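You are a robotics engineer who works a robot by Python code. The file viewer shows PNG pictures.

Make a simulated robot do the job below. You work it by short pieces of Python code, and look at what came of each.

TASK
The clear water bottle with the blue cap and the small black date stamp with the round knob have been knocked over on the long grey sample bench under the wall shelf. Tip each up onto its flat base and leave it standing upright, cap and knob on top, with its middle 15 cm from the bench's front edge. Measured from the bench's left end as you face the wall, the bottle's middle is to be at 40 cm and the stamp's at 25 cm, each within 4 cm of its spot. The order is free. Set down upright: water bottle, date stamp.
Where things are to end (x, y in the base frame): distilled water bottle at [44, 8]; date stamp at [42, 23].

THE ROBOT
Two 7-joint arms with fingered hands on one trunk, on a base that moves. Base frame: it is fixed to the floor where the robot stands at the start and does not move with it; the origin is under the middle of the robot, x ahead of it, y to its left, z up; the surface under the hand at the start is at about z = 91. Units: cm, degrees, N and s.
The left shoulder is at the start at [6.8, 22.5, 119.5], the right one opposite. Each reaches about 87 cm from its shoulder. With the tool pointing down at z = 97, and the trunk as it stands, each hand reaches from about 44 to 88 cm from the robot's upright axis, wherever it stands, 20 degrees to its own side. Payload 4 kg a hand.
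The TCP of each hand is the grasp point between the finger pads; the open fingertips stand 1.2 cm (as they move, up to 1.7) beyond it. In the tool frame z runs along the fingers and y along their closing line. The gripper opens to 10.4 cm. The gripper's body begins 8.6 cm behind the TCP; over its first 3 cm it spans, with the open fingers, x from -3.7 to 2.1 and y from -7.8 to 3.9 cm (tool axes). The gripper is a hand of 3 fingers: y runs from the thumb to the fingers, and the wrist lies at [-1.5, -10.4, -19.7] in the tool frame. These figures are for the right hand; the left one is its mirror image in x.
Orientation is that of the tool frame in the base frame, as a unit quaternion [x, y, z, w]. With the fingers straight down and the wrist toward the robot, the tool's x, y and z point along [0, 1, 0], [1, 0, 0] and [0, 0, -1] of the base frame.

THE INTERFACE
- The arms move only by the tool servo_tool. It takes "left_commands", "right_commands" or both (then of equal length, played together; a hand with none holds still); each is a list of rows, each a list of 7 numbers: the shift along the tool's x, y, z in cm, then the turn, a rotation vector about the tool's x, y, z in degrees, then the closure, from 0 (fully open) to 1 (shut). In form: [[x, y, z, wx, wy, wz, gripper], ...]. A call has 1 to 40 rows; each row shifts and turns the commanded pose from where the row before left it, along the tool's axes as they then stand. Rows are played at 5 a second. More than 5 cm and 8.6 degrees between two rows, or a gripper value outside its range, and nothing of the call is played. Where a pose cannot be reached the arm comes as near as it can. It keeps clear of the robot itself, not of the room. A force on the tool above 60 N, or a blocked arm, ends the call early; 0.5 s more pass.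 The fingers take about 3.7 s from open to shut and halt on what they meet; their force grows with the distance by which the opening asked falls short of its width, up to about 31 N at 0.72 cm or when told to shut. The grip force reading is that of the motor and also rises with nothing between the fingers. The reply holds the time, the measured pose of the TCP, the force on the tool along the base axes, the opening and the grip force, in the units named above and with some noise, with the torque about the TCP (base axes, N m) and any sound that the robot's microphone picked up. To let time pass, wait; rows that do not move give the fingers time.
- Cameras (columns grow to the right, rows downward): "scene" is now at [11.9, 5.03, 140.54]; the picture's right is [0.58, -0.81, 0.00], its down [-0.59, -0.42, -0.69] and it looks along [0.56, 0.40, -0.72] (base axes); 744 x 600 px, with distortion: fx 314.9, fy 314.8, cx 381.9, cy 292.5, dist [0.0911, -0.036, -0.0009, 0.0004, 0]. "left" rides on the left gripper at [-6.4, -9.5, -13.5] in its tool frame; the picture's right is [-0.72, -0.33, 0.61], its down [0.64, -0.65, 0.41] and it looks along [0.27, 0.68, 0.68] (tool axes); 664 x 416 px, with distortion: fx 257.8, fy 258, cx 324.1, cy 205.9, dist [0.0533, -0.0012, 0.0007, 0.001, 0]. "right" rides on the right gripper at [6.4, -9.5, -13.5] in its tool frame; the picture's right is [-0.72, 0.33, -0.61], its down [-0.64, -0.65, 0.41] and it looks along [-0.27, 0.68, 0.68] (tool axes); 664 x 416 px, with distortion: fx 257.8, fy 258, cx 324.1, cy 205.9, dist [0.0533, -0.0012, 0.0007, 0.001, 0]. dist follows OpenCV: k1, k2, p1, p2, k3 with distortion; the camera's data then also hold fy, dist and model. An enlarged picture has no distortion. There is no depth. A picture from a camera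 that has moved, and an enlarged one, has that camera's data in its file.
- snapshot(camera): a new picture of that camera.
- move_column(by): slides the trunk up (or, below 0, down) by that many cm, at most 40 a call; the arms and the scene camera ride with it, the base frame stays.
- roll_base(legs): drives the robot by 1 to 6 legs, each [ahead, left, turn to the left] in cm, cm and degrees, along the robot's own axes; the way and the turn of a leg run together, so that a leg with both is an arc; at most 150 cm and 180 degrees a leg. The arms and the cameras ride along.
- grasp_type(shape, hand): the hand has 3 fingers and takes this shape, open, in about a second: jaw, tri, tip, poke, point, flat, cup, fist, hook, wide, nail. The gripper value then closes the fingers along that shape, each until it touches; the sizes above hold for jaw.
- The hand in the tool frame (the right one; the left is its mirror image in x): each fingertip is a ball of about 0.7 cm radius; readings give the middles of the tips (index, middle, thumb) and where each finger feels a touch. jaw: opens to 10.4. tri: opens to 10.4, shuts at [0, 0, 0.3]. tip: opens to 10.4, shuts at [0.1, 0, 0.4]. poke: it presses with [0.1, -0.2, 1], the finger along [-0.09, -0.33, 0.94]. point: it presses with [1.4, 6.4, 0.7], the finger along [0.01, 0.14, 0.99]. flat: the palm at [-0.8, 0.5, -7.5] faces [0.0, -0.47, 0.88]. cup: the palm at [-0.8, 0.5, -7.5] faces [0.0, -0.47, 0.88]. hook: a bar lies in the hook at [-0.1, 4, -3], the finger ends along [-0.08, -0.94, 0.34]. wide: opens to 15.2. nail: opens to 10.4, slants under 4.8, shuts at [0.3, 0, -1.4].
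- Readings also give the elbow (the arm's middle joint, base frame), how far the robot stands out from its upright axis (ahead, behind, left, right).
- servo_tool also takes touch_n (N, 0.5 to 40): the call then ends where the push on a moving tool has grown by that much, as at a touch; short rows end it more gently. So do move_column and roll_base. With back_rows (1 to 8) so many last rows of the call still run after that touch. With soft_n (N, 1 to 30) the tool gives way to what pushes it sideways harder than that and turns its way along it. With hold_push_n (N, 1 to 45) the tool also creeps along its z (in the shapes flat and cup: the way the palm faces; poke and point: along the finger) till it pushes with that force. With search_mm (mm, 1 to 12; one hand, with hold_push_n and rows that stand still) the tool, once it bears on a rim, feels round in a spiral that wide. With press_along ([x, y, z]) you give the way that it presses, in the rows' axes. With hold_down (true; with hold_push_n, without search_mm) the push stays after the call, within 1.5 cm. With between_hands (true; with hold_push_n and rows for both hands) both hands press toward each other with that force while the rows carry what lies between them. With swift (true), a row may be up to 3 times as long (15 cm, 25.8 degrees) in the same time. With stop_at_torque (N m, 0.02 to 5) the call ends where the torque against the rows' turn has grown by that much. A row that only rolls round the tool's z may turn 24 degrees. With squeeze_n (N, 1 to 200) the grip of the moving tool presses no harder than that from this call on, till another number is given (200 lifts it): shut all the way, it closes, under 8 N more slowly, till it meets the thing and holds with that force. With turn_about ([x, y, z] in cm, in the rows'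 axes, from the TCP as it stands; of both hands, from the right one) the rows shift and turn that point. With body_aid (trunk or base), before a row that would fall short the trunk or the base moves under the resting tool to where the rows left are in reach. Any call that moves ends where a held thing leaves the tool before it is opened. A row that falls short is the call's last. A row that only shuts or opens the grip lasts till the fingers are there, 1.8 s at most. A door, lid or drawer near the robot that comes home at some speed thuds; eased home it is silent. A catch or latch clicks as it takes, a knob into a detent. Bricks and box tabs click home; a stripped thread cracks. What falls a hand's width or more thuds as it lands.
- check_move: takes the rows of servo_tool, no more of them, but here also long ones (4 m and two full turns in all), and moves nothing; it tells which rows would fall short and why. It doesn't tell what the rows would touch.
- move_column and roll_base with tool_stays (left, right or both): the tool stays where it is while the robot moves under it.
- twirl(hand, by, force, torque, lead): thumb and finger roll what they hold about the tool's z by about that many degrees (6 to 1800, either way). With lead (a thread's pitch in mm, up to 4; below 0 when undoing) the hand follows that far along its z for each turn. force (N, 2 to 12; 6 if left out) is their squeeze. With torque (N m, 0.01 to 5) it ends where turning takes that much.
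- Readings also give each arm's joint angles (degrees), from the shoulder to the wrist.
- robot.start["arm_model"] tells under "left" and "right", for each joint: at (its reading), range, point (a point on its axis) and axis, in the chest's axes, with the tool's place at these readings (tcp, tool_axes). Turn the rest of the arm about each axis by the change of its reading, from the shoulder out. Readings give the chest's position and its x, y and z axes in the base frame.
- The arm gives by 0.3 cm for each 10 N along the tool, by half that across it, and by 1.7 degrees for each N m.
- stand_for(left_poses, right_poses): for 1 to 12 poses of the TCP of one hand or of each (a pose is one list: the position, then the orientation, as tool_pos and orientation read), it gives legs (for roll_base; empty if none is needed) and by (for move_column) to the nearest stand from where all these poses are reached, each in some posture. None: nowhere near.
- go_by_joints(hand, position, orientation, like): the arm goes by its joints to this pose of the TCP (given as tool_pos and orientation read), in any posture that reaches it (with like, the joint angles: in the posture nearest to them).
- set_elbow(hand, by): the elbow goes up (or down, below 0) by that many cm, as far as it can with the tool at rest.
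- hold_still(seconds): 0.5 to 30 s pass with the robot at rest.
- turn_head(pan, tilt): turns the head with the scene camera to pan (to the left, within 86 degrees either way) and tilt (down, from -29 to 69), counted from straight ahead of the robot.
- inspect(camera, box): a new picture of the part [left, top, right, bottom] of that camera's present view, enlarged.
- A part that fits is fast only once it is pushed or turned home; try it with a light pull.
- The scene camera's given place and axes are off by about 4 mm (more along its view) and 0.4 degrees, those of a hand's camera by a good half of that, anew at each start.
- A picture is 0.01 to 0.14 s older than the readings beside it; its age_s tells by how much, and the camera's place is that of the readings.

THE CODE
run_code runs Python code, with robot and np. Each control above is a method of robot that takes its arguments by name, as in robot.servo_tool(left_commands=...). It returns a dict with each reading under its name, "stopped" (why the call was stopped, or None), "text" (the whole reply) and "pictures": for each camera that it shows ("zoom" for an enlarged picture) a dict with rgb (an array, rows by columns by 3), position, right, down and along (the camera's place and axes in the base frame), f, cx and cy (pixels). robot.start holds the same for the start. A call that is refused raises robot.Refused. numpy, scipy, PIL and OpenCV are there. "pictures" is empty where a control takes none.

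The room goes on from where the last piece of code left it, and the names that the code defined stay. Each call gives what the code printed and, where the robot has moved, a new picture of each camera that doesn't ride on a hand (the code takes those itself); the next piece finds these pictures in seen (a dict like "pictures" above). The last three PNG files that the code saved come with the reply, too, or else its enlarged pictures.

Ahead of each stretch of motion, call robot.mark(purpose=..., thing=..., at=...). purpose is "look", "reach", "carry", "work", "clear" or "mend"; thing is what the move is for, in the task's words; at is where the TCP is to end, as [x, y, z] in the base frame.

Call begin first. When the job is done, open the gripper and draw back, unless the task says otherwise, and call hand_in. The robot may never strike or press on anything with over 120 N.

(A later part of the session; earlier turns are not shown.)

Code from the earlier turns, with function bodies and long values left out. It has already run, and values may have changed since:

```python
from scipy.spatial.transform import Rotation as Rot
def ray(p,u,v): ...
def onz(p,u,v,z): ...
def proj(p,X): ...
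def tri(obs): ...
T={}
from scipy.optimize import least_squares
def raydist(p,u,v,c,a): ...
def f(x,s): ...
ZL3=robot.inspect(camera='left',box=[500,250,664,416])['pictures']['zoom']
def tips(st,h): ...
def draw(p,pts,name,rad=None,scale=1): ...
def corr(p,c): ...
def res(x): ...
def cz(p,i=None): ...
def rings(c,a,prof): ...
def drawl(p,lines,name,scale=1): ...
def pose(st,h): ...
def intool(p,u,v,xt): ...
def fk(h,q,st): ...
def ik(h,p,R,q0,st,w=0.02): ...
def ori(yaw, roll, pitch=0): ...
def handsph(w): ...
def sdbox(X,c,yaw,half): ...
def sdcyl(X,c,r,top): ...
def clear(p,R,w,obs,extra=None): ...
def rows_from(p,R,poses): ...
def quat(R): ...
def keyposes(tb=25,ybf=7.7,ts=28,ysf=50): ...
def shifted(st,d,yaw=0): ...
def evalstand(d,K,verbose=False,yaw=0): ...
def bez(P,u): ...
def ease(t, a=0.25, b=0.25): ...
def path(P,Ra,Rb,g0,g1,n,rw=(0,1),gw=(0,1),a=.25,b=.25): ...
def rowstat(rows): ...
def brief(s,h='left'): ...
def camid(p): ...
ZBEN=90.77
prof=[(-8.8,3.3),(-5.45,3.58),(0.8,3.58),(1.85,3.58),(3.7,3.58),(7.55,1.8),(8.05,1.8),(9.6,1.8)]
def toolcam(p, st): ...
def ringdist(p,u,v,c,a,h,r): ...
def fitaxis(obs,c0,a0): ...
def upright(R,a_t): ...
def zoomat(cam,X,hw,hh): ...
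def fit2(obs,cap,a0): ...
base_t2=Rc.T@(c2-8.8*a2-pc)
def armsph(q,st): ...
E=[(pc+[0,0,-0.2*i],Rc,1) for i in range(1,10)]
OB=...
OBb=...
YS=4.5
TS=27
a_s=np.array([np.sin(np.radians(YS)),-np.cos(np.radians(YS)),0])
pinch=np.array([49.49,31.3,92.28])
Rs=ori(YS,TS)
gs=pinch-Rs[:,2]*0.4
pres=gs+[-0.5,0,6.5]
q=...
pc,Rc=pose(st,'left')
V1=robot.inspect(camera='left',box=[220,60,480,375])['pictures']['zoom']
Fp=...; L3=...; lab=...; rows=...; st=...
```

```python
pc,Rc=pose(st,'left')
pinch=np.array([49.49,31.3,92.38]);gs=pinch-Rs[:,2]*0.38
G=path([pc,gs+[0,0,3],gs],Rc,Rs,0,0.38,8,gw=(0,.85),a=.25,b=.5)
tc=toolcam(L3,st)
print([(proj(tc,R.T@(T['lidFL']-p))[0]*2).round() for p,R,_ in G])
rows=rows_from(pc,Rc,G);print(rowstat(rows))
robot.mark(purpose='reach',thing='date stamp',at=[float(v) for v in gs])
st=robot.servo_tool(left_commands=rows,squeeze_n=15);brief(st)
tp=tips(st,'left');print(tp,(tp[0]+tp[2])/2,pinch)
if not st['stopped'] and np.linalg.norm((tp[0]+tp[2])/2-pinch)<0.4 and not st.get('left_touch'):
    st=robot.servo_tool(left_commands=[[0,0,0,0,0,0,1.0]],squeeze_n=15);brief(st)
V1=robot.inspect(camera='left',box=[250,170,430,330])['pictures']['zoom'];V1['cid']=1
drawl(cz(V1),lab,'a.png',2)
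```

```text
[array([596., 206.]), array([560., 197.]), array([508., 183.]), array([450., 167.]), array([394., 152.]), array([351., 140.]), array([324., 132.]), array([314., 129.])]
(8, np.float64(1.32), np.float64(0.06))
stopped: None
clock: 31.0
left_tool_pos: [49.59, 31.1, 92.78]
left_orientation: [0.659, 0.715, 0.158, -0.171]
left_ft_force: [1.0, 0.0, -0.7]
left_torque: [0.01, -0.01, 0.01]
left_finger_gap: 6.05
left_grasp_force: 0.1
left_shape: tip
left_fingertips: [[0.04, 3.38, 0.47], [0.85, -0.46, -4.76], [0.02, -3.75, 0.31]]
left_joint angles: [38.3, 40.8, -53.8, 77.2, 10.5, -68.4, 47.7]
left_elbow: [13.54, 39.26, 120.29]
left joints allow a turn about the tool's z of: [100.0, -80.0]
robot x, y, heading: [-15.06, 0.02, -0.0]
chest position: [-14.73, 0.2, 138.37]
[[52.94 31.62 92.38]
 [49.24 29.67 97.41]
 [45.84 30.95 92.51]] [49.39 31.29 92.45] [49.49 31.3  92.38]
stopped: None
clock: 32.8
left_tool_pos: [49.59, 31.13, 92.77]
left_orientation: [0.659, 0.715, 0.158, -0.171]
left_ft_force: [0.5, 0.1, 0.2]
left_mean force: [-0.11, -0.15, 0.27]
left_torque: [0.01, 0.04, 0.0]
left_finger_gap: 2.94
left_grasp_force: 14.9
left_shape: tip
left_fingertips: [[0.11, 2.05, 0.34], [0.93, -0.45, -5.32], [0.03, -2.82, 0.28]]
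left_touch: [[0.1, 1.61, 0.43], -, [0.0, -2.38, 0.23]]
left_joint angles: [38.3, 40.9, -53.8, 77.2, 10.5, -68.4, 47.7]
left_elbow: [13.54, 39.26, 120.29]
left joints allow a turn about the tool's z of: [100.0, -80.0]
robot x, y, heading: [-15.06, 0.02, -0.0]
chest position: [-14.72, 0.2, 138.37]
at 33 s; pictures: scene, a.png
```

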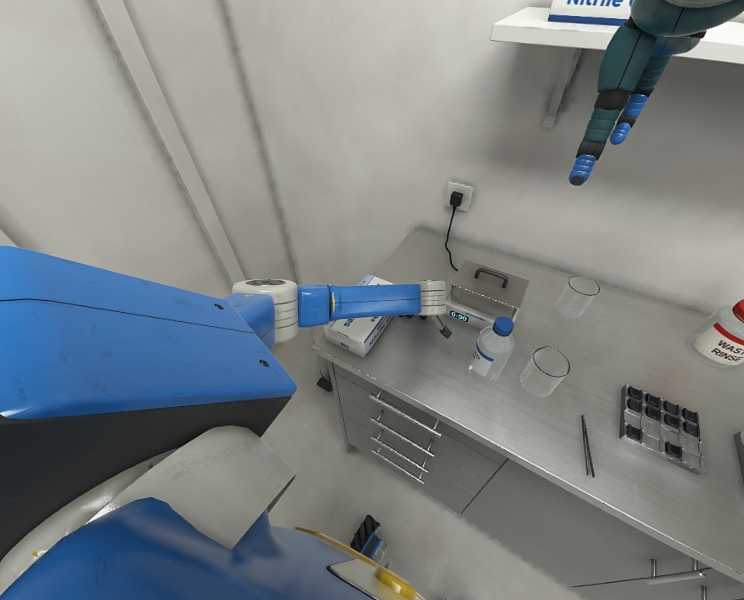

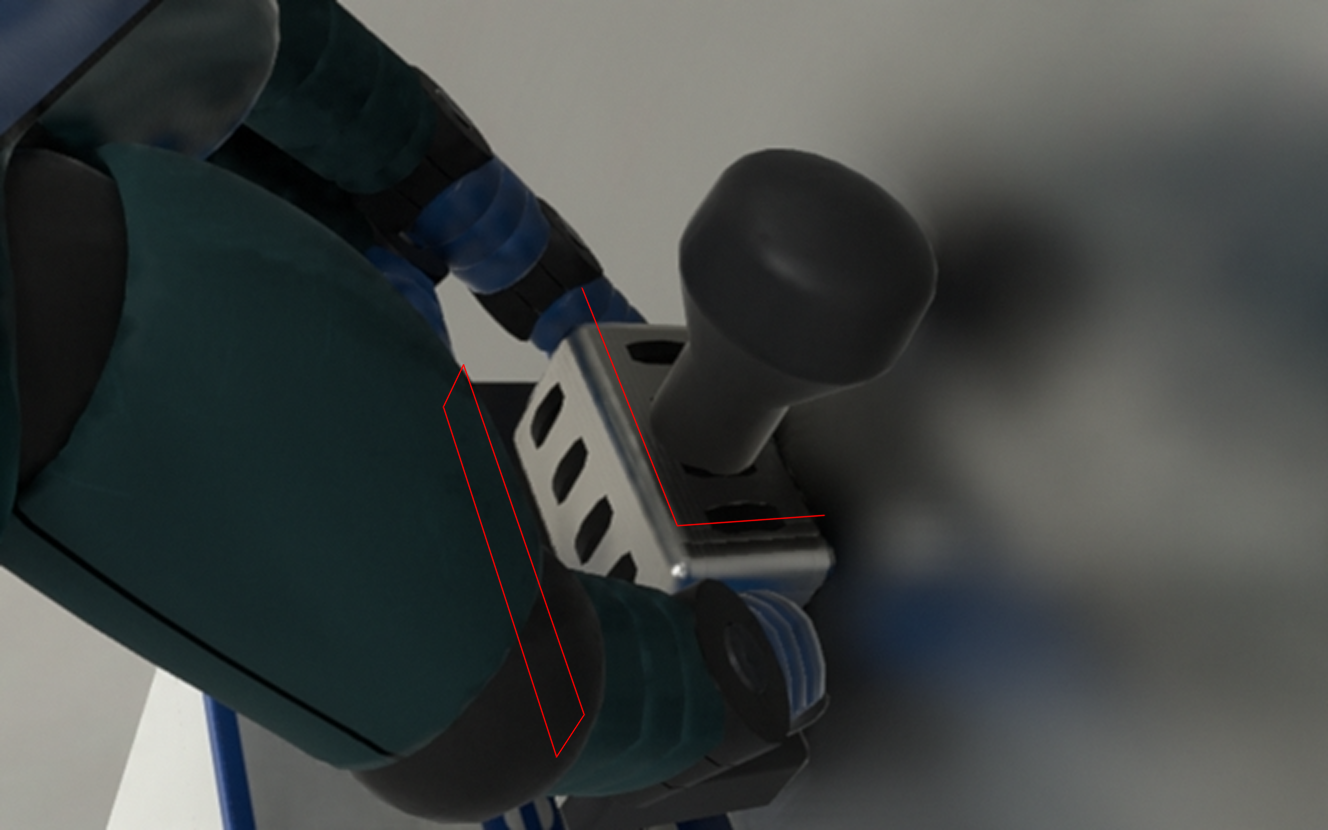

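```python
# stamp frame: x long side, z toward knob, origin base centre
ex=np.array([np.cos(np.radians(YS)),np.sin(np.radians(YS)),0]);ez=a_s+np.array([0,0,-0.015]);ez/=np.linalg.norm(ez);ey=np.cross(ez,ex)
RS0=np.stack([ex,ey,ez],1);OS0=np.array([49.33,33.34,92.3])-ez*1.0
T['slot2']=T['slot1']*2/3+T['slot4']/3;T['slot3']=T['slot1']/3+T['slot4']*2/3
SM={k:RS0.T@(T[k]-OS0) for k in T if k.startswith(('slot','label','mc_','metal','knob'))}
def boxl(hx,hy,z0,z1):
    c=[(hx,hy),(hx,-hy),(-hx,-hy),(-hx,hy),(hx,hy)]
    return [np.array([(x,y,z) for x,y in c]) for z in (z0,z1)]+[np.array([(x,y,z0),(x,y,z1)]) for x,y in c[:4]]
SL=boxl(3.0,1.55,0,1.65)+boxl(2.0,1.18,1.65,3.95)+rings(np.zeros(3),np.array([0,0,1.]),[(7.0,1.4),(7.9,0.9)])
def pnp(p,obs,O,R,wp=0.05):
    def g(x):
        RR=Rot.from_rotvec(x[3:]).as_matrix()@R;c=O+R[:,2]*3+x[:3];r=[]
        for k,(u,v) in obs.items():
            o,d=ray(p,u/2-.25,v/2-.25);r+=list(np.cross(d,c+RR@(SM[k]-[0,0,3])-o))
        return np.r_[r,x[:3]*wp]
    r=least_squares(g,np.zeros(6),jac='3-point');RR=Rot.from_rotvec(r.x[3:]).as_matrix()@R
    print('shift',r.x[:3],'turn',np.degrees(r.x[3:]),'res',np.abs(r.fun).max());return O+R[:,2]*3+r.x[:3]-RR[:,2]*3,RR
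obsS=dict(slot1=(547,416),slot2=(569,471),slot3=(593,529),metalcorner=(680,570),mc_low=(829,559),mc_far=(586,329),knob=(808,270))
OS1,RS1=pnp(cz(V1),obsS,OS0,RS0)
drawl(cz(V1),[OS1+l@RS1.T for l in SL],'a.png',2)
pc,Rc=pose(st,'left');O_t=Rc.T@(OS1-pc);R_t=Rc.T@RS1
TGS=np.array([42.2,22.8,ZBEN])
Rsf=upright(ori(48,TS-90),R_t[:,2]);psf=TGS-Rsf@O_t;print(psf,Rsf[:,2])
hov=psf+[0,0,1.3]
H=path([pc,pc+[-1.5,-0.7,7],hov+[0,0,7],hov],Rc,Rsf,1,1,22,rw=(.2,.95))
rows=rows_from(pc,Rc,H);print(rowstat(rows))
SP=O_t+np.concatenate([np.concatenate([np.linspace(a,b,6) for a,b in zip(l[:-1],l[1:])]) for l in SL])@R_t.T
q=np.array(st['left_joint angles'])
for p,R,_ in H+[(psf,Rsf,1)]:
    q,e=ik('left',p,R,q,st);X=p+SP@R.T;print(p,clear(p,R,4,{**OB,**OBb},armsph(q,st)),[round(float(g(X).min()),1) for k,g in OB.items()][:3])
print(robot.check_move(left_commands=rows_from(pc,Rc,H+[(psf,Rsf,1)]))['text'])
```

```text
shift [-0.52  0.24  0.07] turn [0.68 0.63 2.05] res 0.05779975874004162
[42.25 23.52 94.28] [ 0.68 -0.59 -0.43]
(22, np.float64(1.16), np.float64(7.47))
[49.56 31.12 92.89] {'bench': 0.8, 'box': 2.4, 'clean': 1.5, 'beaker': 16.3, 'bottle': 4.7} [0.1, 0.4, 4.0]
[49.48 31.07 93.23] {'bench': 1.2, 'box': 2.4, 'clean': 1.5, 'beaker': 16.3, 'bottle': 4.7} [0.5, 0.4, 4.1]
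[49.34 30.98 93.78] {'bench': 1.7, 'box': 2.4, 'clean': 1.4, 'beaker': 16.4, 'bottle': 4.7} [1.0, 0.5, 4.1]
[49.1  30.81 94.52] {'bench': 2.5, 'box': 2.5, 'clean': 1.3, 'beaker': 16.6, 'bottle': 4.8} [1.8, 0.6, 4.2]
[48.75 30.52 95.41] {'bench': 3.4, 'box': 2.7, 'clean': 1.3, 'beaker': 16.8, 'bottle': 5.1} [2.7, 0.9, 4.3]
[48.28 30.09 96.38] {'bench': 4.4, 'box': 3.0, 'clean': 1.6, 'beaker': 17.3, 'bottle': 5.8} [3.5, 1.2, 4.5]
[47.74 29.58 97.25] {'bench': 5.3, 'box': 3.3, 'clean': 2.4, 'beaker': 18.1, 'bottle': 6.6} [4.1, 1.6, 4.8]
[47.17 29.   98.  ] {'bench': 5.9, 'box': 3.8, 'clean': 3.3, 'beaker': 19.3, 'bottle': 7.6} [4.3, 2.1, 5.0]
[46.57 28.38 98.62] {'bench': 6.4, 'box': 4.4, 'clean': 4.0, 'beaker': 20.4, 'bottle': 8.6} [4.5, 2.7, 5.3]
[45.96 27.72 99.1 ] {'bench': 6.8, 'box': 4.9, 'clean': 4.6, 'beaker': 21.4, 'bottle': 9.4} [4.6, 3.2, 5.7]
[45.36 27.06 99.43] {'bench': 7.1, 'box': 5.5, 'clean': 5.3, 'beaker': 22.5, 'bottle': 10.4} [4.6, 3.7, 6.2]
[44.77 26.41 99.6 ] {'bench': 7.2, 'box': 6.0, 'clean': 5.8, 'beaker': 23.4, 'bottle': 11.4} [4.6, 4.2, 6.8]
[44.21 25.78 99.62] {'bench': 7.3, 'box': 6.1, 'clean': 6.2, 'beaker': 23.6, 'bottle': 12.4} [4.4, 4.8, 7.2]
[43.7  25.2  99.47] {'bench': 7.1, 'box': 6.1, 'clean': 6.6, 'beaker': 22.9, 'bottle': 11.7} [4.2, 5.4, 7.4]
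[43.24 24.67 99.14] {'bench': 6.8, 'box': 5.6, 'clean': 7.0, 'beaker': 22.3, 'bottle': 11.1} [3.9, 6.0, 7.6]
[42.85 24.23 98.62] {'bench': 6.4, 'box': 4.8, 'clean': 7.4, 'beaker': 21.8, 'bottle': 10.5} [3.5, 6.7, 7.8]
[42.56 23.88 97.93] {'bench': 5.7, 'box': 4.0, 'clean': 7.8, 'beaker': 21.4, 'bottle': 10.1} [3.0, 7.2, 7.9]
[42.38 23.67 97.21] {'bench': 4.8, 'box': 2.7, 'clean': 8.0, 'beaker': 21.1, 'bottle': 9.8} [2.5, 7.7, 8.0]
[42.29 23.57 96.55] {'bench': 4.1, 'box': 1.8, 'clean': 8.2, 'beaker': 20.9, 'bottle': 9.6} [2.1, 8.1, 8.0]
[42.26 23.53 96.03] {'bench': 3.5, 'box': 1.4, 'clean': 8.3, 'beaker': 20.8, 'bottle': 9.5} [1.7, 8.2, 8.0]
[42.25 23.52 95.7 ] {'bench': 3.2, 'box': 1.3, 'clean': 8.3, 'beaker': 20.8, 'bottle': 9.5} [1.4, 8.3, 8.0]
[42.25 23.52 95.58] {'bench': 3.0, 'box': 1.3, 'clean': 8.3, 'beaker': 20.8, 'bottle': 9.5} [1.3, 8.3, 8.0]
[42.25 23.52 94.28] {'bench': 1.7, 'box': 1.3, 'clean': 8.3, 'beaker': 20.8, 'bottle': 9.5} [0.0, 8.3, 8.0]
every row is in reach
left fingertips at the last pose, as now bent (base frame): [[43.8, 24.8, 94.1], [38.0, 26.6, 95.7], [40.5, 21.2, 94.0]]
at 33 s; pictures: scene, a.png
```

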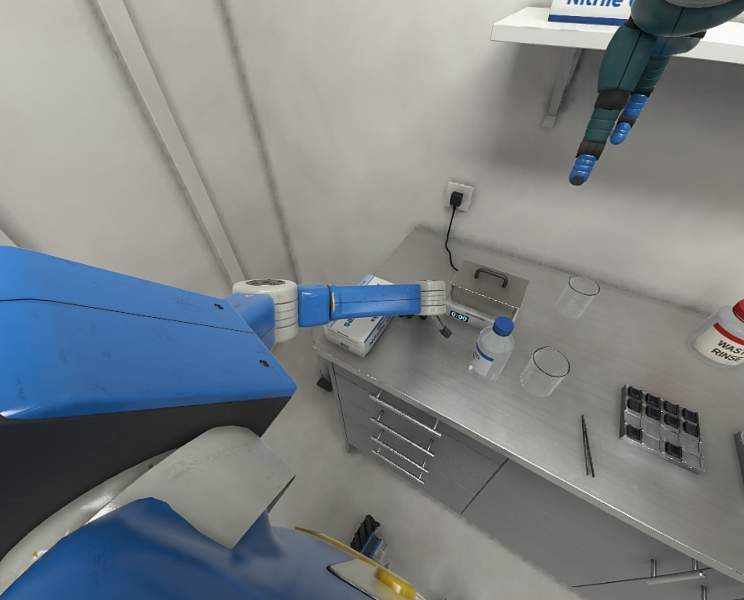

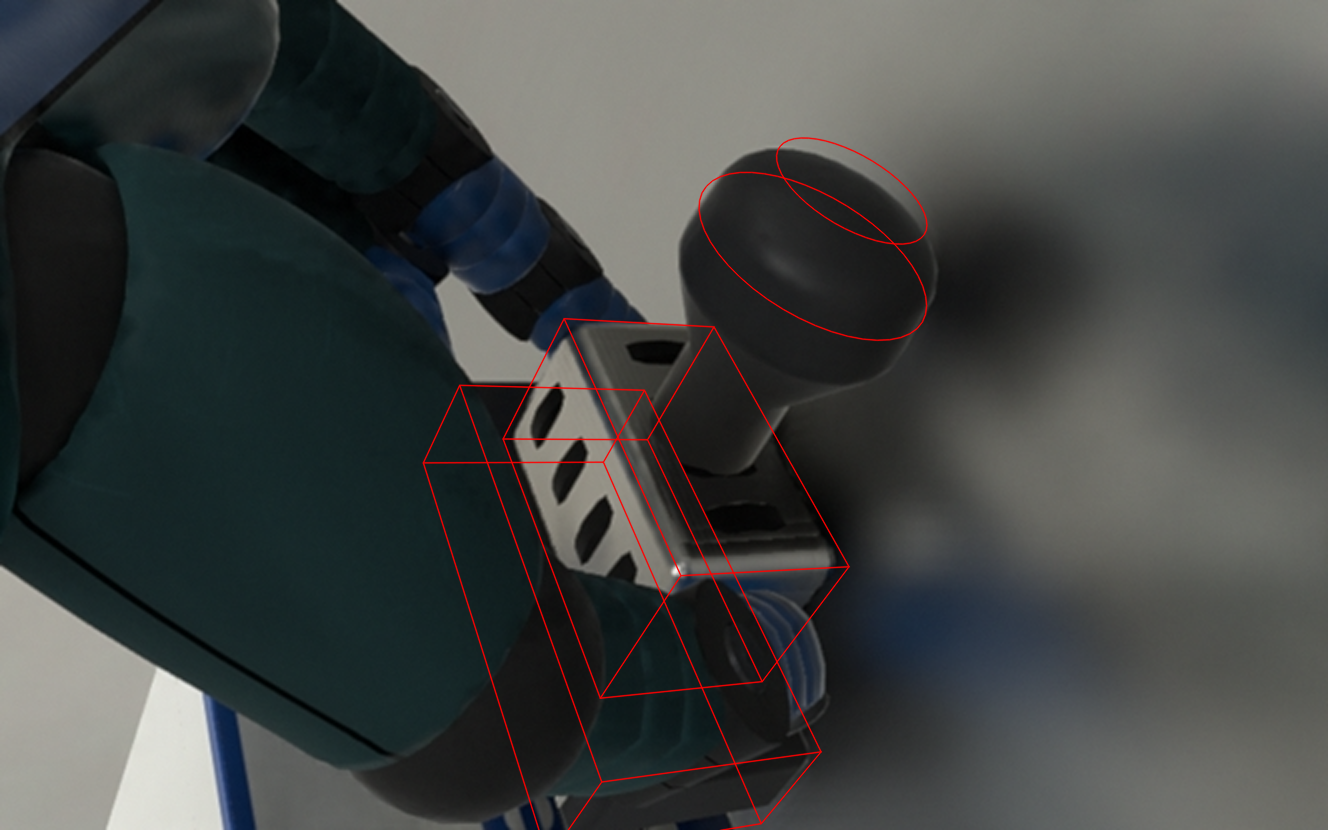

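```python
TGS=np.array([42.1,22.7,ZBEN])
Rsf=upright(ori(58,TS-90),R_t[:,2]);psf=TGS-Rsf@O_t;print(psf,Rsf[:,2])
hov=psf+[0,0,1.3]
H=path([pc,pc+[-2.7,-1.0,7],hov+[0,0,7],hov],Rc,Rsf,1,1,22,rw=(.18,.97))
rows=rows_from(pc,Rc,H);print(rowstat(rows))
q=np.array(st['left_joint angles']);cl=[]
for p,R,_ in H+[(psf,Rsf,1)]:
    q,e=ik('left',p,R,q,st);X=p+SP@R.T;cl.append(list(clear(p,R,4,{**OB,**OBb},armsph(q,st)).values())+[OB['box'](X).min()])
cl=np.array(cl);print(cl.T)
ck=robot.check_move(left_commands=rows_from(pc,Rc,H+[(psf,Rsf,1),(psf-Rsf[:,2]*5+[0,0,2],Rsf,1),(psf-Rsf[:,2]*8+[0,0,10],Rsf,1)]));print(ck['text'])
if 'every row is in reach' in ck and cl[:,1].min()>1.9 and cl[:,2].min()>1.3:
    robot.mark(purpose='carry',thing='date stamp',at=[float(v) for v in psf])
    st=robot.servo_tool(left_commands=rows);brief(st)
    pc,Rc=pose(st,'left');On=pc+Rc@O_t;Rn=Rc@R_t;print(On,Rn[:,2]*100)
    V1=robot.inspect(camera='left',box=[250,170,430,330])['pictures']['zoom'];V1['cid']=1
    V0=zoomat('scene',On+[0,0,4],45,36);V2=zoomat('right',On+[0,2,4],60,38)
    for p,n,s in ((V0,'a',1.5),(V1,'b',2),(V2,'c',2)): drawl(cz(p),[On+l@Rn.T for l in SL],n+'.png',s)
```

```text
[42.02 23.42 94.28] [ 0.77 -0.47 -0.43]
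(22, np.float64(1.21), np.float64(7.35))
[[ 0.8   1.2   1.7   2.5   3.4   4.4   5.2   5.8   6.3   6.7   7.    7.1
   7.2   7.    6.7   6.3   5.7   4.9   4.1   3.5   3.2   3.    1.7 ]
 [ 2.4   2.4   2.4   2.5   2.7   3.    3.4   3.8   4.4   4.9   5.5   5.9
   6.1   6.1   5.7   4.9   4.1   3.3   2.7   2.4   2.3   2.3   2.3 ]
 [ 1.5   1.5   1.4   1.4   1.6   2.    2.9   3.8   4.5   5.2   5.9   6.4
   6.7   7.1   7.5   7.9   8.3   8.5   8.7   8.8   8.9   8.9   8.9 ]
 [16.3  16.3  16.5  16.6  16.9  17.4  18.3  19.2  20.1  20.9  21.7  22.5
  23.1  22.6  22.   21.5  21.1  20.7  20.5  20.4  20.4  20.4  20.4 ]
 [ 4.7   4.7   4.8   4.9   5.3   6.    6.7   7.7   8.5   9.1   9.9  10.7
  11.4  11.4  10.7  10.2   9.7   9.4   9.2   9.1   9.1   9.1   9.1 ]
 [ 0.36  0.4   0.49  0.65  0.92  1.25  1.64  2.13  2.69  3.27  3.76  4.26
   4.77  5.33  5.95  6.55  7.1   7.57  7.91  8.12  8.21  8.22  8.22]]
every row is in reach
left fingertips at the last pose, as now bent (base frame): [[37.1, 28.6, 107.5], [31.2, 29.4, 109.2], [34.5, 24.5, 107.5]]
stopped: None
clock: 37.5
left_tool_pos: [41.98, 23.4, 95.52]
left_orientation: [0.243, 0.811, -0.132, 0.516]
left_ft_force: [0.4, -0.3, -0.7]
left_torque: [0.01, 0.01, 0.02]
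left_finger_gap: 3.12
left_grasp_force: 15.3
left_shape: tip
left_fingertips: [[0.01, 2.03, 0.4], [0.77, -0.32, -5.97], [-0.07, -2.91, 0.31]]
left_touch: [[-0.18, 1.6, 0.36], -, [-0.11, -2.39, 0.35]]
left_joint angles: [-8.9, 17.3, -15.3, 99.2, -40.6, -27.0, 131.6]
left_elbow: [-10.71, 31.27, 107.32]
left joints allow a turn about the tool's z of: [20.0, -170.0]
robot x, y, heading: [-15.06, 0.02, -0.0]
chest position: [-14.72, 0.15, 138.29]
[42.04 22.7  92.  ] [  0.29  -0.64 100.  ]
at 38 s; pictures: scene, a.png, b.png, c.png
```

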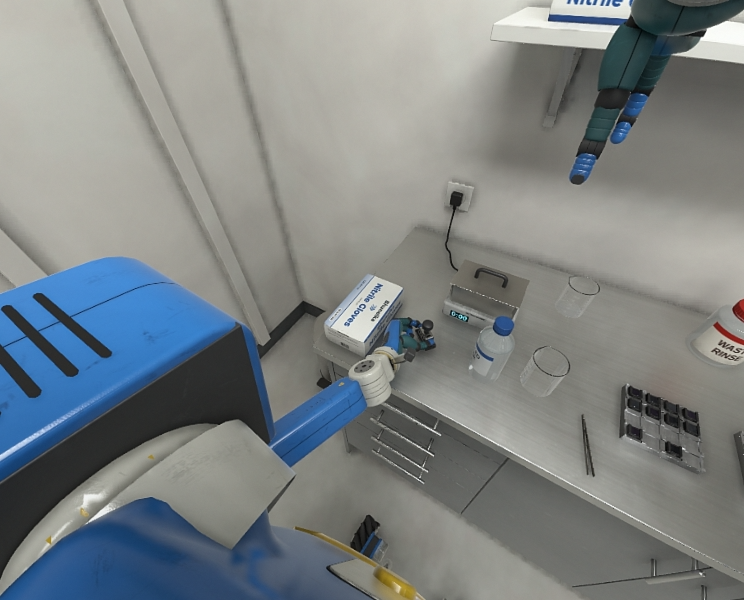

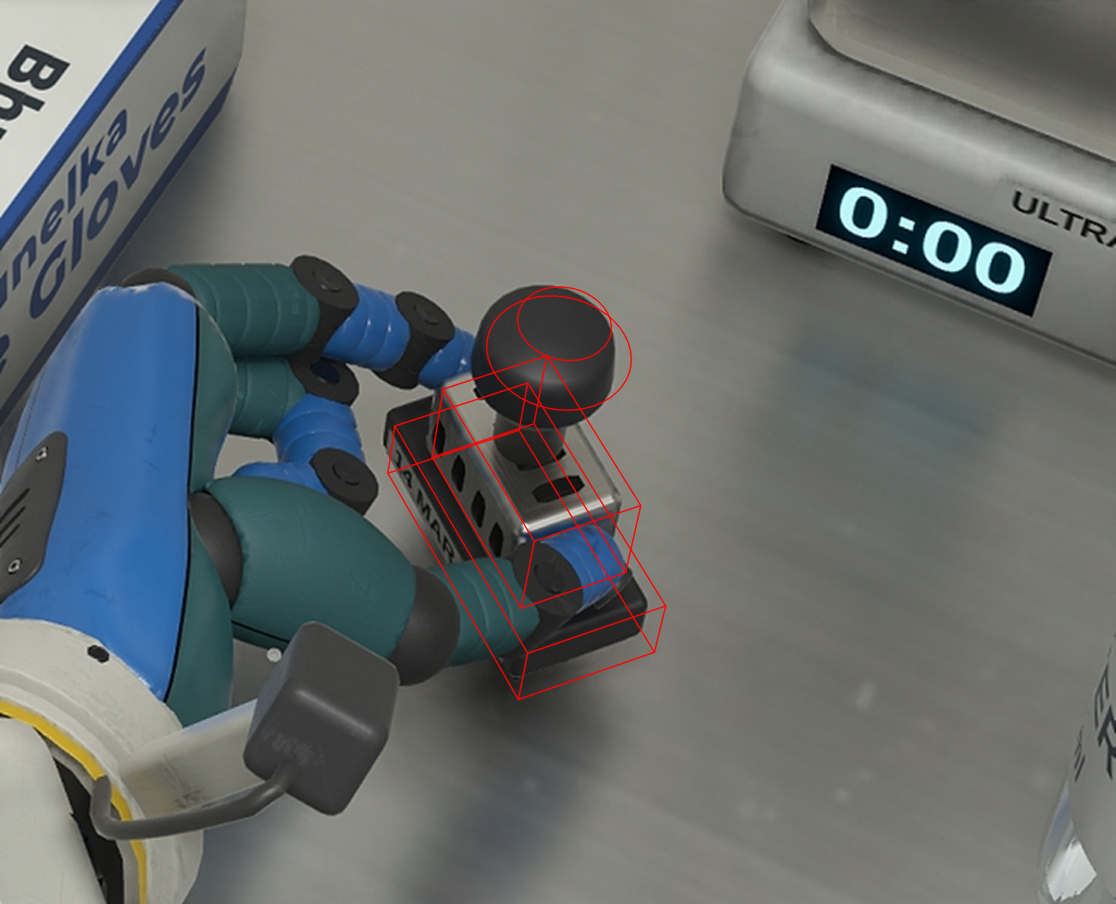

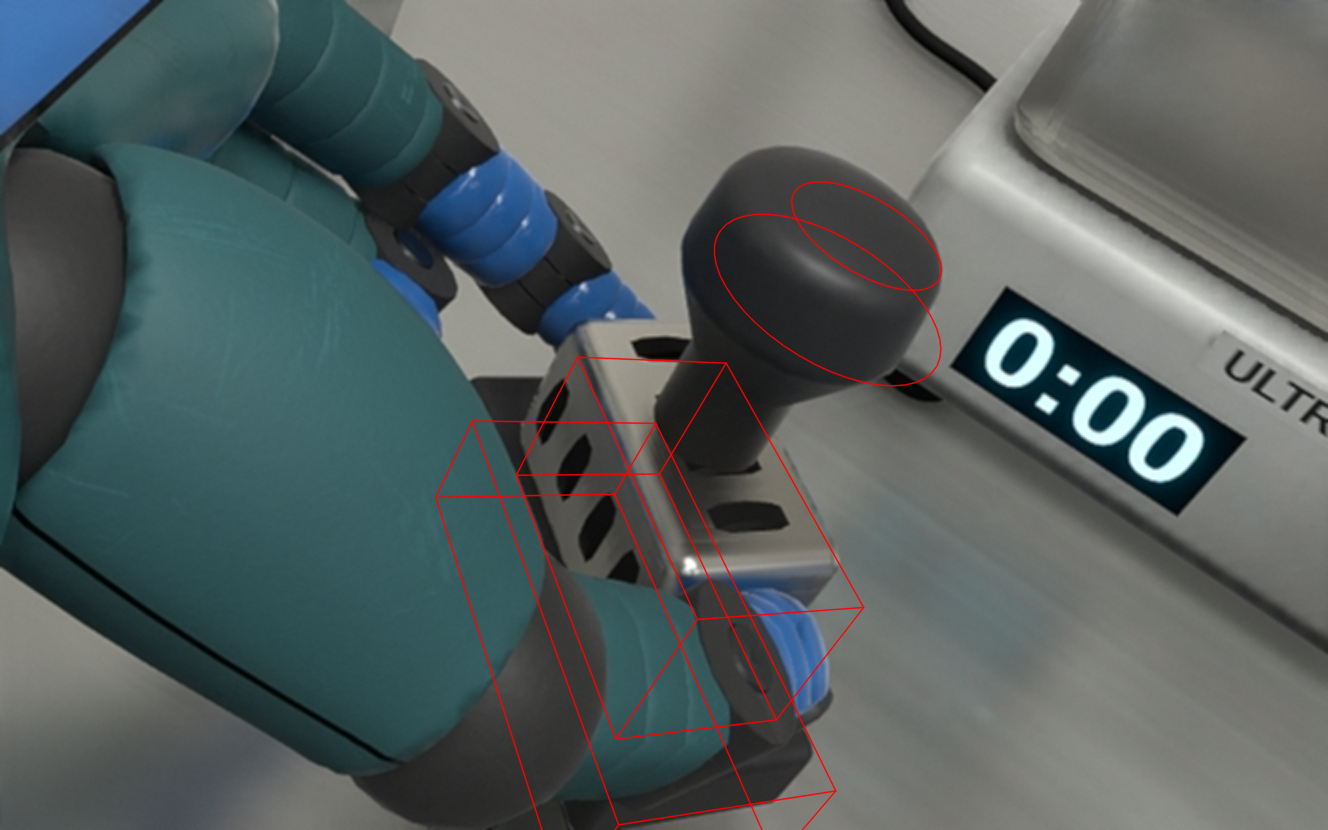

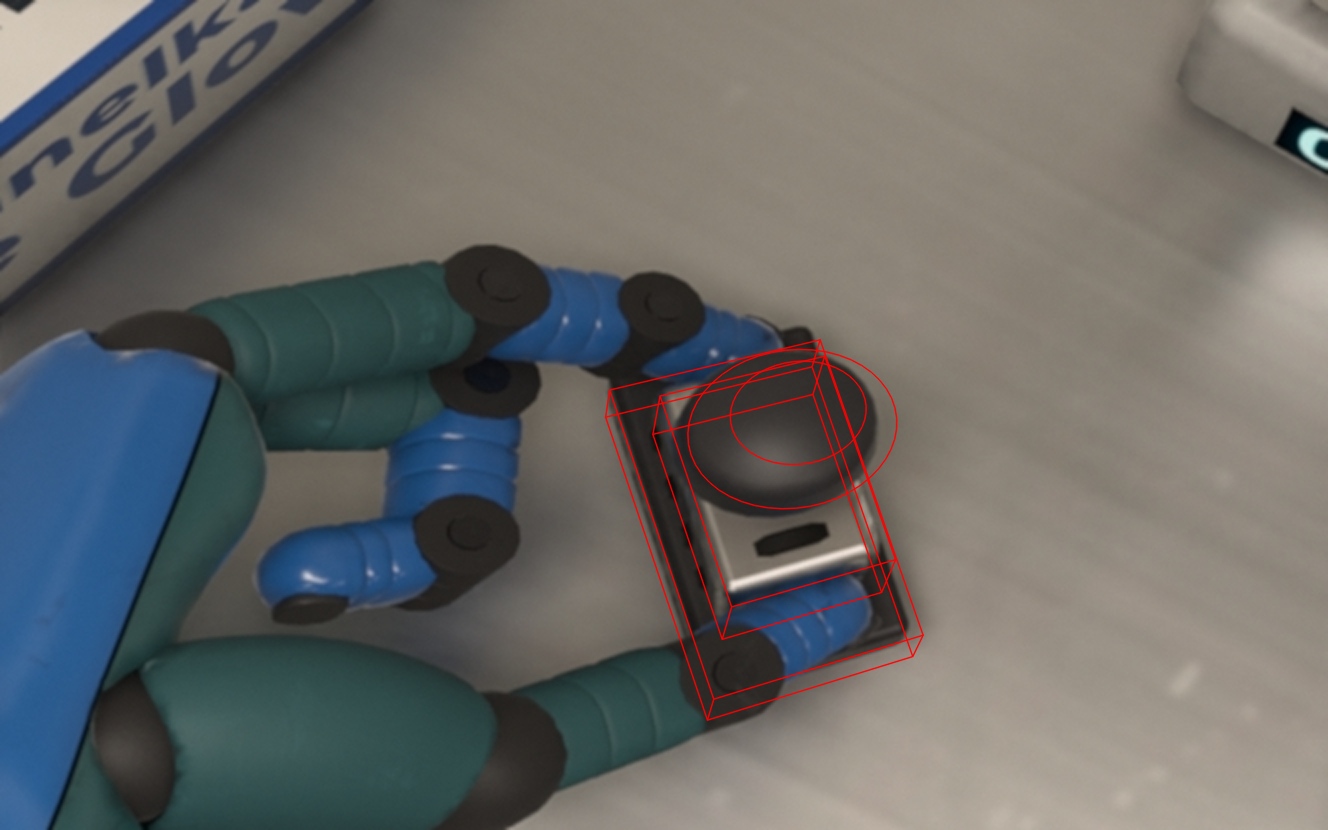

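```python
dz=np.cumsum([.25,.3,.25,.2,.15,.15,.15,.15,.15,.15,.15])
E=[(pc+[0,0,-d],Rc,1) for d in dz]
st=robot.servo_tool(left_commands=rows_from(pc,Rc,E),touch_n=2.5);brief(st)
pc,Rc=pose(st,'left');On=pc+Rc@O_t;print('base',On)
V0=zoomat('scene',On+[0,0,4],45,36)
V1=robot.inspect(camera='left',box=[250,170,430,350])['pictures']['zoom']
```

```text
stopped: stopped in row 10 (left hand): the force on the tool changed by as much as was asked; the commanded pose now lies on the row's line, as far along as the tool got
clock: 40.1
left_tool_pos: [41.79, 23.34, 93.99]
left_orientation: [0.243, 0.811, -0.131, 0.515]
left_ft_force: [-0.1, -0.1, -0.1]
left_torque: [0.0, 0.03, 0.0]
left_finger_gap: 3.18
left_grasp_force: 15.1
left_shape: tip
left_fingertips: [[0.01, 2.03, 0.4], [0.77, -0.32, -5.97], [-0.28, -2.9, 0.25]]
left_touch: [[-0.07, 1.61, 0.38], -, [-0.16, -2.39, 0.36]]
left_joint angles: [-9.1, 15.0, -13.8, 96.2, -43.6, -24.0, 132.6]
left_elbow: [-10.82, 29.9, 107.21]
left joints allow a turn about the tool's z of: [20.0, -180.0]
robot x, y, heading: [-15.06, 0.02, -0.0]
chest position: [-14.73, 0.14, 138.29]
stopped in row 10 (left hand): the force on the tool changed by as much as was asked; the commanded pose now lies on the row's line, as far along as the tool got
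base [41.85 22.65 90.47]
at 40 s; pictures: scene, 091_zoom.png, 092_zoom.png
```

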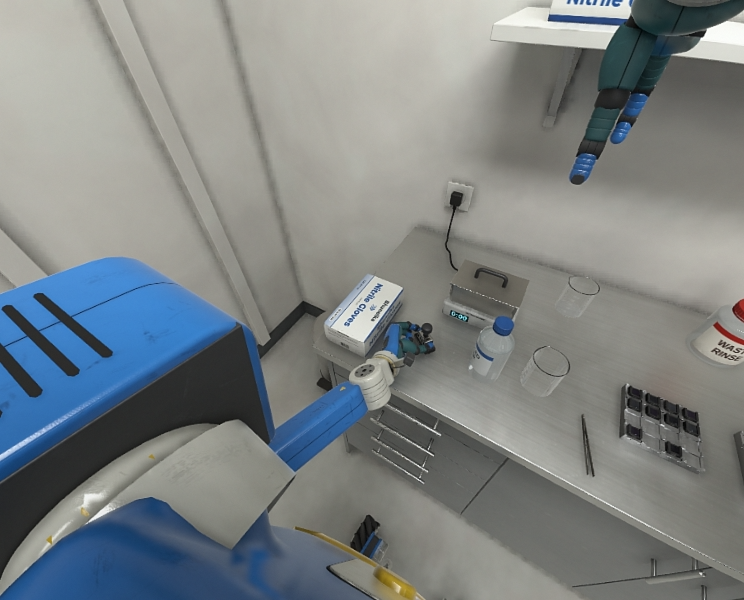

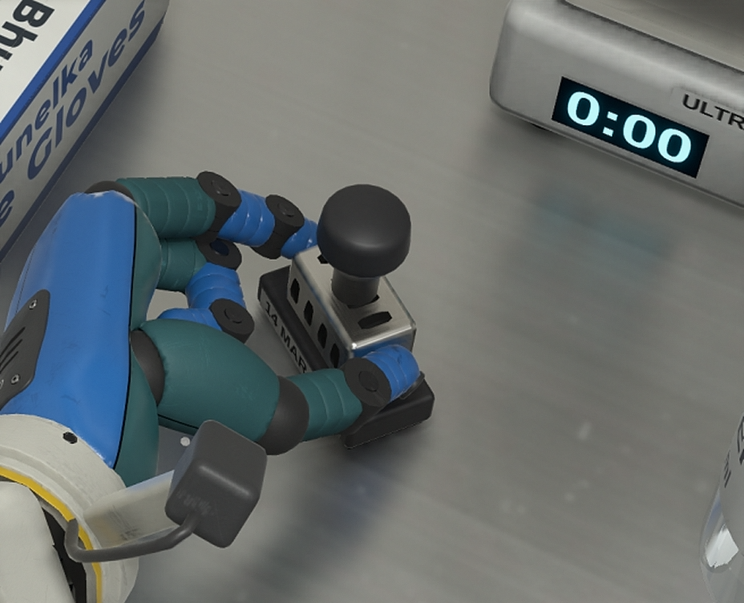

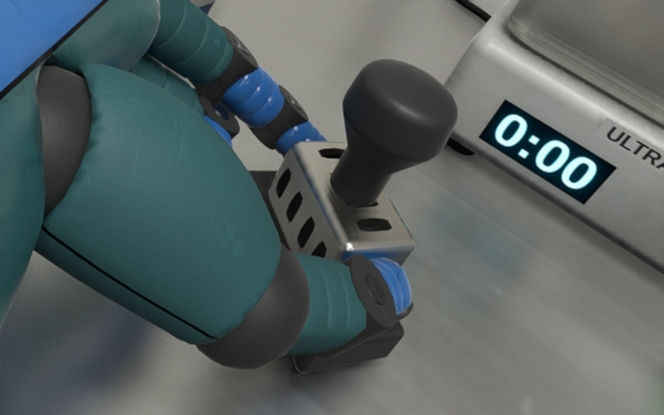

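```python
end=pc+[-7,2.5,16]
J=path([pc,pc+[-3.3,1.3,4],pc+[-6,2,10],end],Rc,Rc,.3,.3,9,a=.4,b=.3)
rows=rows_from(pc,Rc,J);print(rowstat(rows))
OS={'knob':lambda X:sdcyl(X,(42.0,22.85),1.6,98.8)}
cl=[clear(p,R,7.3,{'box':OB['box'],**OS}) for p,R,_ in J];print(cl)
ck=robot.check_move(left_commands=rows);print(ck['text'])
if 'every row is in reach' in ck and min(c['box'] for c in cl)>1.3:
    robot.mark(purpose='clear',thing='date stamp',at=[float(v) for v in end])
    st=robot.servo_tool(left_commands=[[0,0,0,0,0,0,0.3]]);print(st['stopped'],st['left_finger_gap'],st.get('left_touch'))
    if st['left_finger_gap']>6 and not st.get('left_touch'):
        st=robot.servo_tool(left_commands=rows);brief(st)
V0=zoomat('scene',np.array([43,15,98.]),75,60);V2=zoomat('right',np.array([43,15,98.]),90,56)
V3=zoomat('scene',np.array([30,30,91.]),90,72)
```

```text
(9, np.float64(3.15), np.float64(0.0))
[{'box': 2.3, 'knob': 1.8}, {'box': 1.9, 'knob': 2.0}, {'box': 1.6, 'knob': 2.3}, {'box': 2.3, 'knob': 3.0}, {'box': 4.5, 'knob': 4.7}, {'box': 7.1, 'knob': 7.0}, {'box': 9.6, 'knob': 9.5}, {'box': 11.1, 'knob': 11.0}, {'box': 11.6, 'knob': 11.6}]
every row is in reach
left fingertips at the last pose, as now bent (base frame): [[36.3, 27.4, 109.9], [29.9, 28.6, 111.7], [33.7, 23.3, 110.0]]
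None 7.68 None
stopped: None
clock: 43.6
left_tool_pos: [34.79, 26.02, 109.87]
left_orientation: [0.243, 0.811, -0.131, 0.515]
left_ft_force: [0.3, 0.3, 0.8]
left_torque: [0.0, 0.01, 0.01]
left_finger_gap: 7.68
left_grasp_force: 0.0
left_shape: tip
left_fingertips: [[0.07, 4.37, 0.52], [0.82, -0.34, -4.64], [0.01, -4.53, 0.33]]
left_joint angles: [-18.4, 34.4, -13.2, 132.8, -20.2, -47.4, 122.7]
left_elbow: [-15.5, 40.03, 112.1]
left joints allow a turn about the tool's z of: [310.0, -110.0]
robot x, y, heading: [-15.06, 0.02, -0.0]
chest position: [-14.76, 0.19, 138.34]
at 44 s; pictures: scene, 098_zoom.png, 100_zoom.png, 102_zoom.png
```

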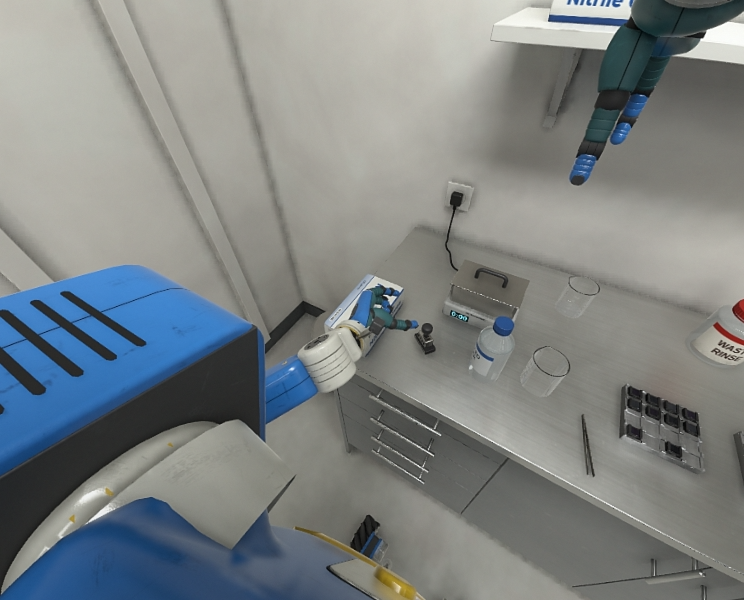

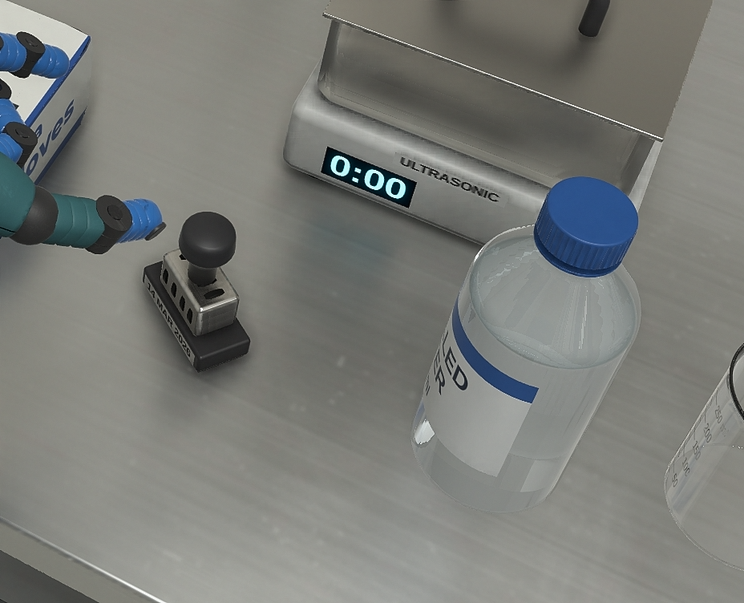

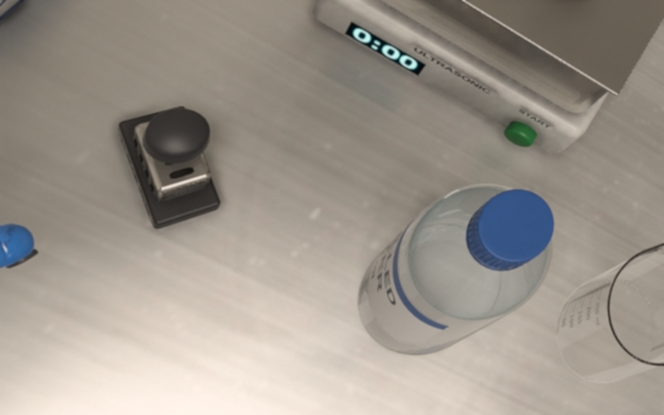

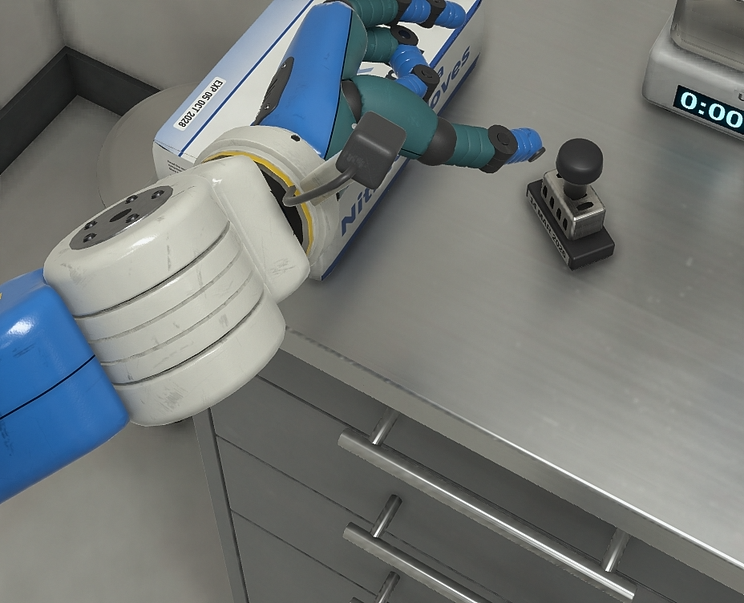

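```python
v0,v2,v3=cz(V0),cz(V2),cz(V3)
capX,e1=tri([(v0,594,208),(v2,517,224)]);knX,e2=tri([(v0,207,239),(v2,177,136)])
corner=onz(cz(ZL3),407,391,ZBEN);f1=onz(v3,290,328,ZBEN);f2=onz(v3,740,580,ZBEN)
al=(f2-f1)/np.linalg.norm(f2-f1);inn=np.cross([0,0,1],al)
print(corner,f1,f2)
for n,X,e in(('bottle cap',capX,e1),('stamp knob',knX,e2)): print(n,X,e,'from left',round((X-corner)@al,1),'from front',round((X-f1)@inn,1))
print('box corner now',proj(v0,T['boxTopBR']),'lid',proj(v0,T['lidFL']),proj(v0,T['lidFR']))
```

```text
[24.71 46.08 90.77] [26.18 32.62 90.77] [28.29  4.71 90.77]
bottle cap [ 43.75   7.65 109.44] [0.03, 0.03] from left 39.8 from front 15.6
stamp knob [41.99 22.89 97.56] [0.05, 0.05] from left 24.4 from front 15.0
box corner now [[89.32 36.29]] lid [[322.49  14.45]] [[662.06 138.17]]
at 44 s; pictures: none, as the robot has not moved
```

Request:
hand_in()

```text
Handed in.
```

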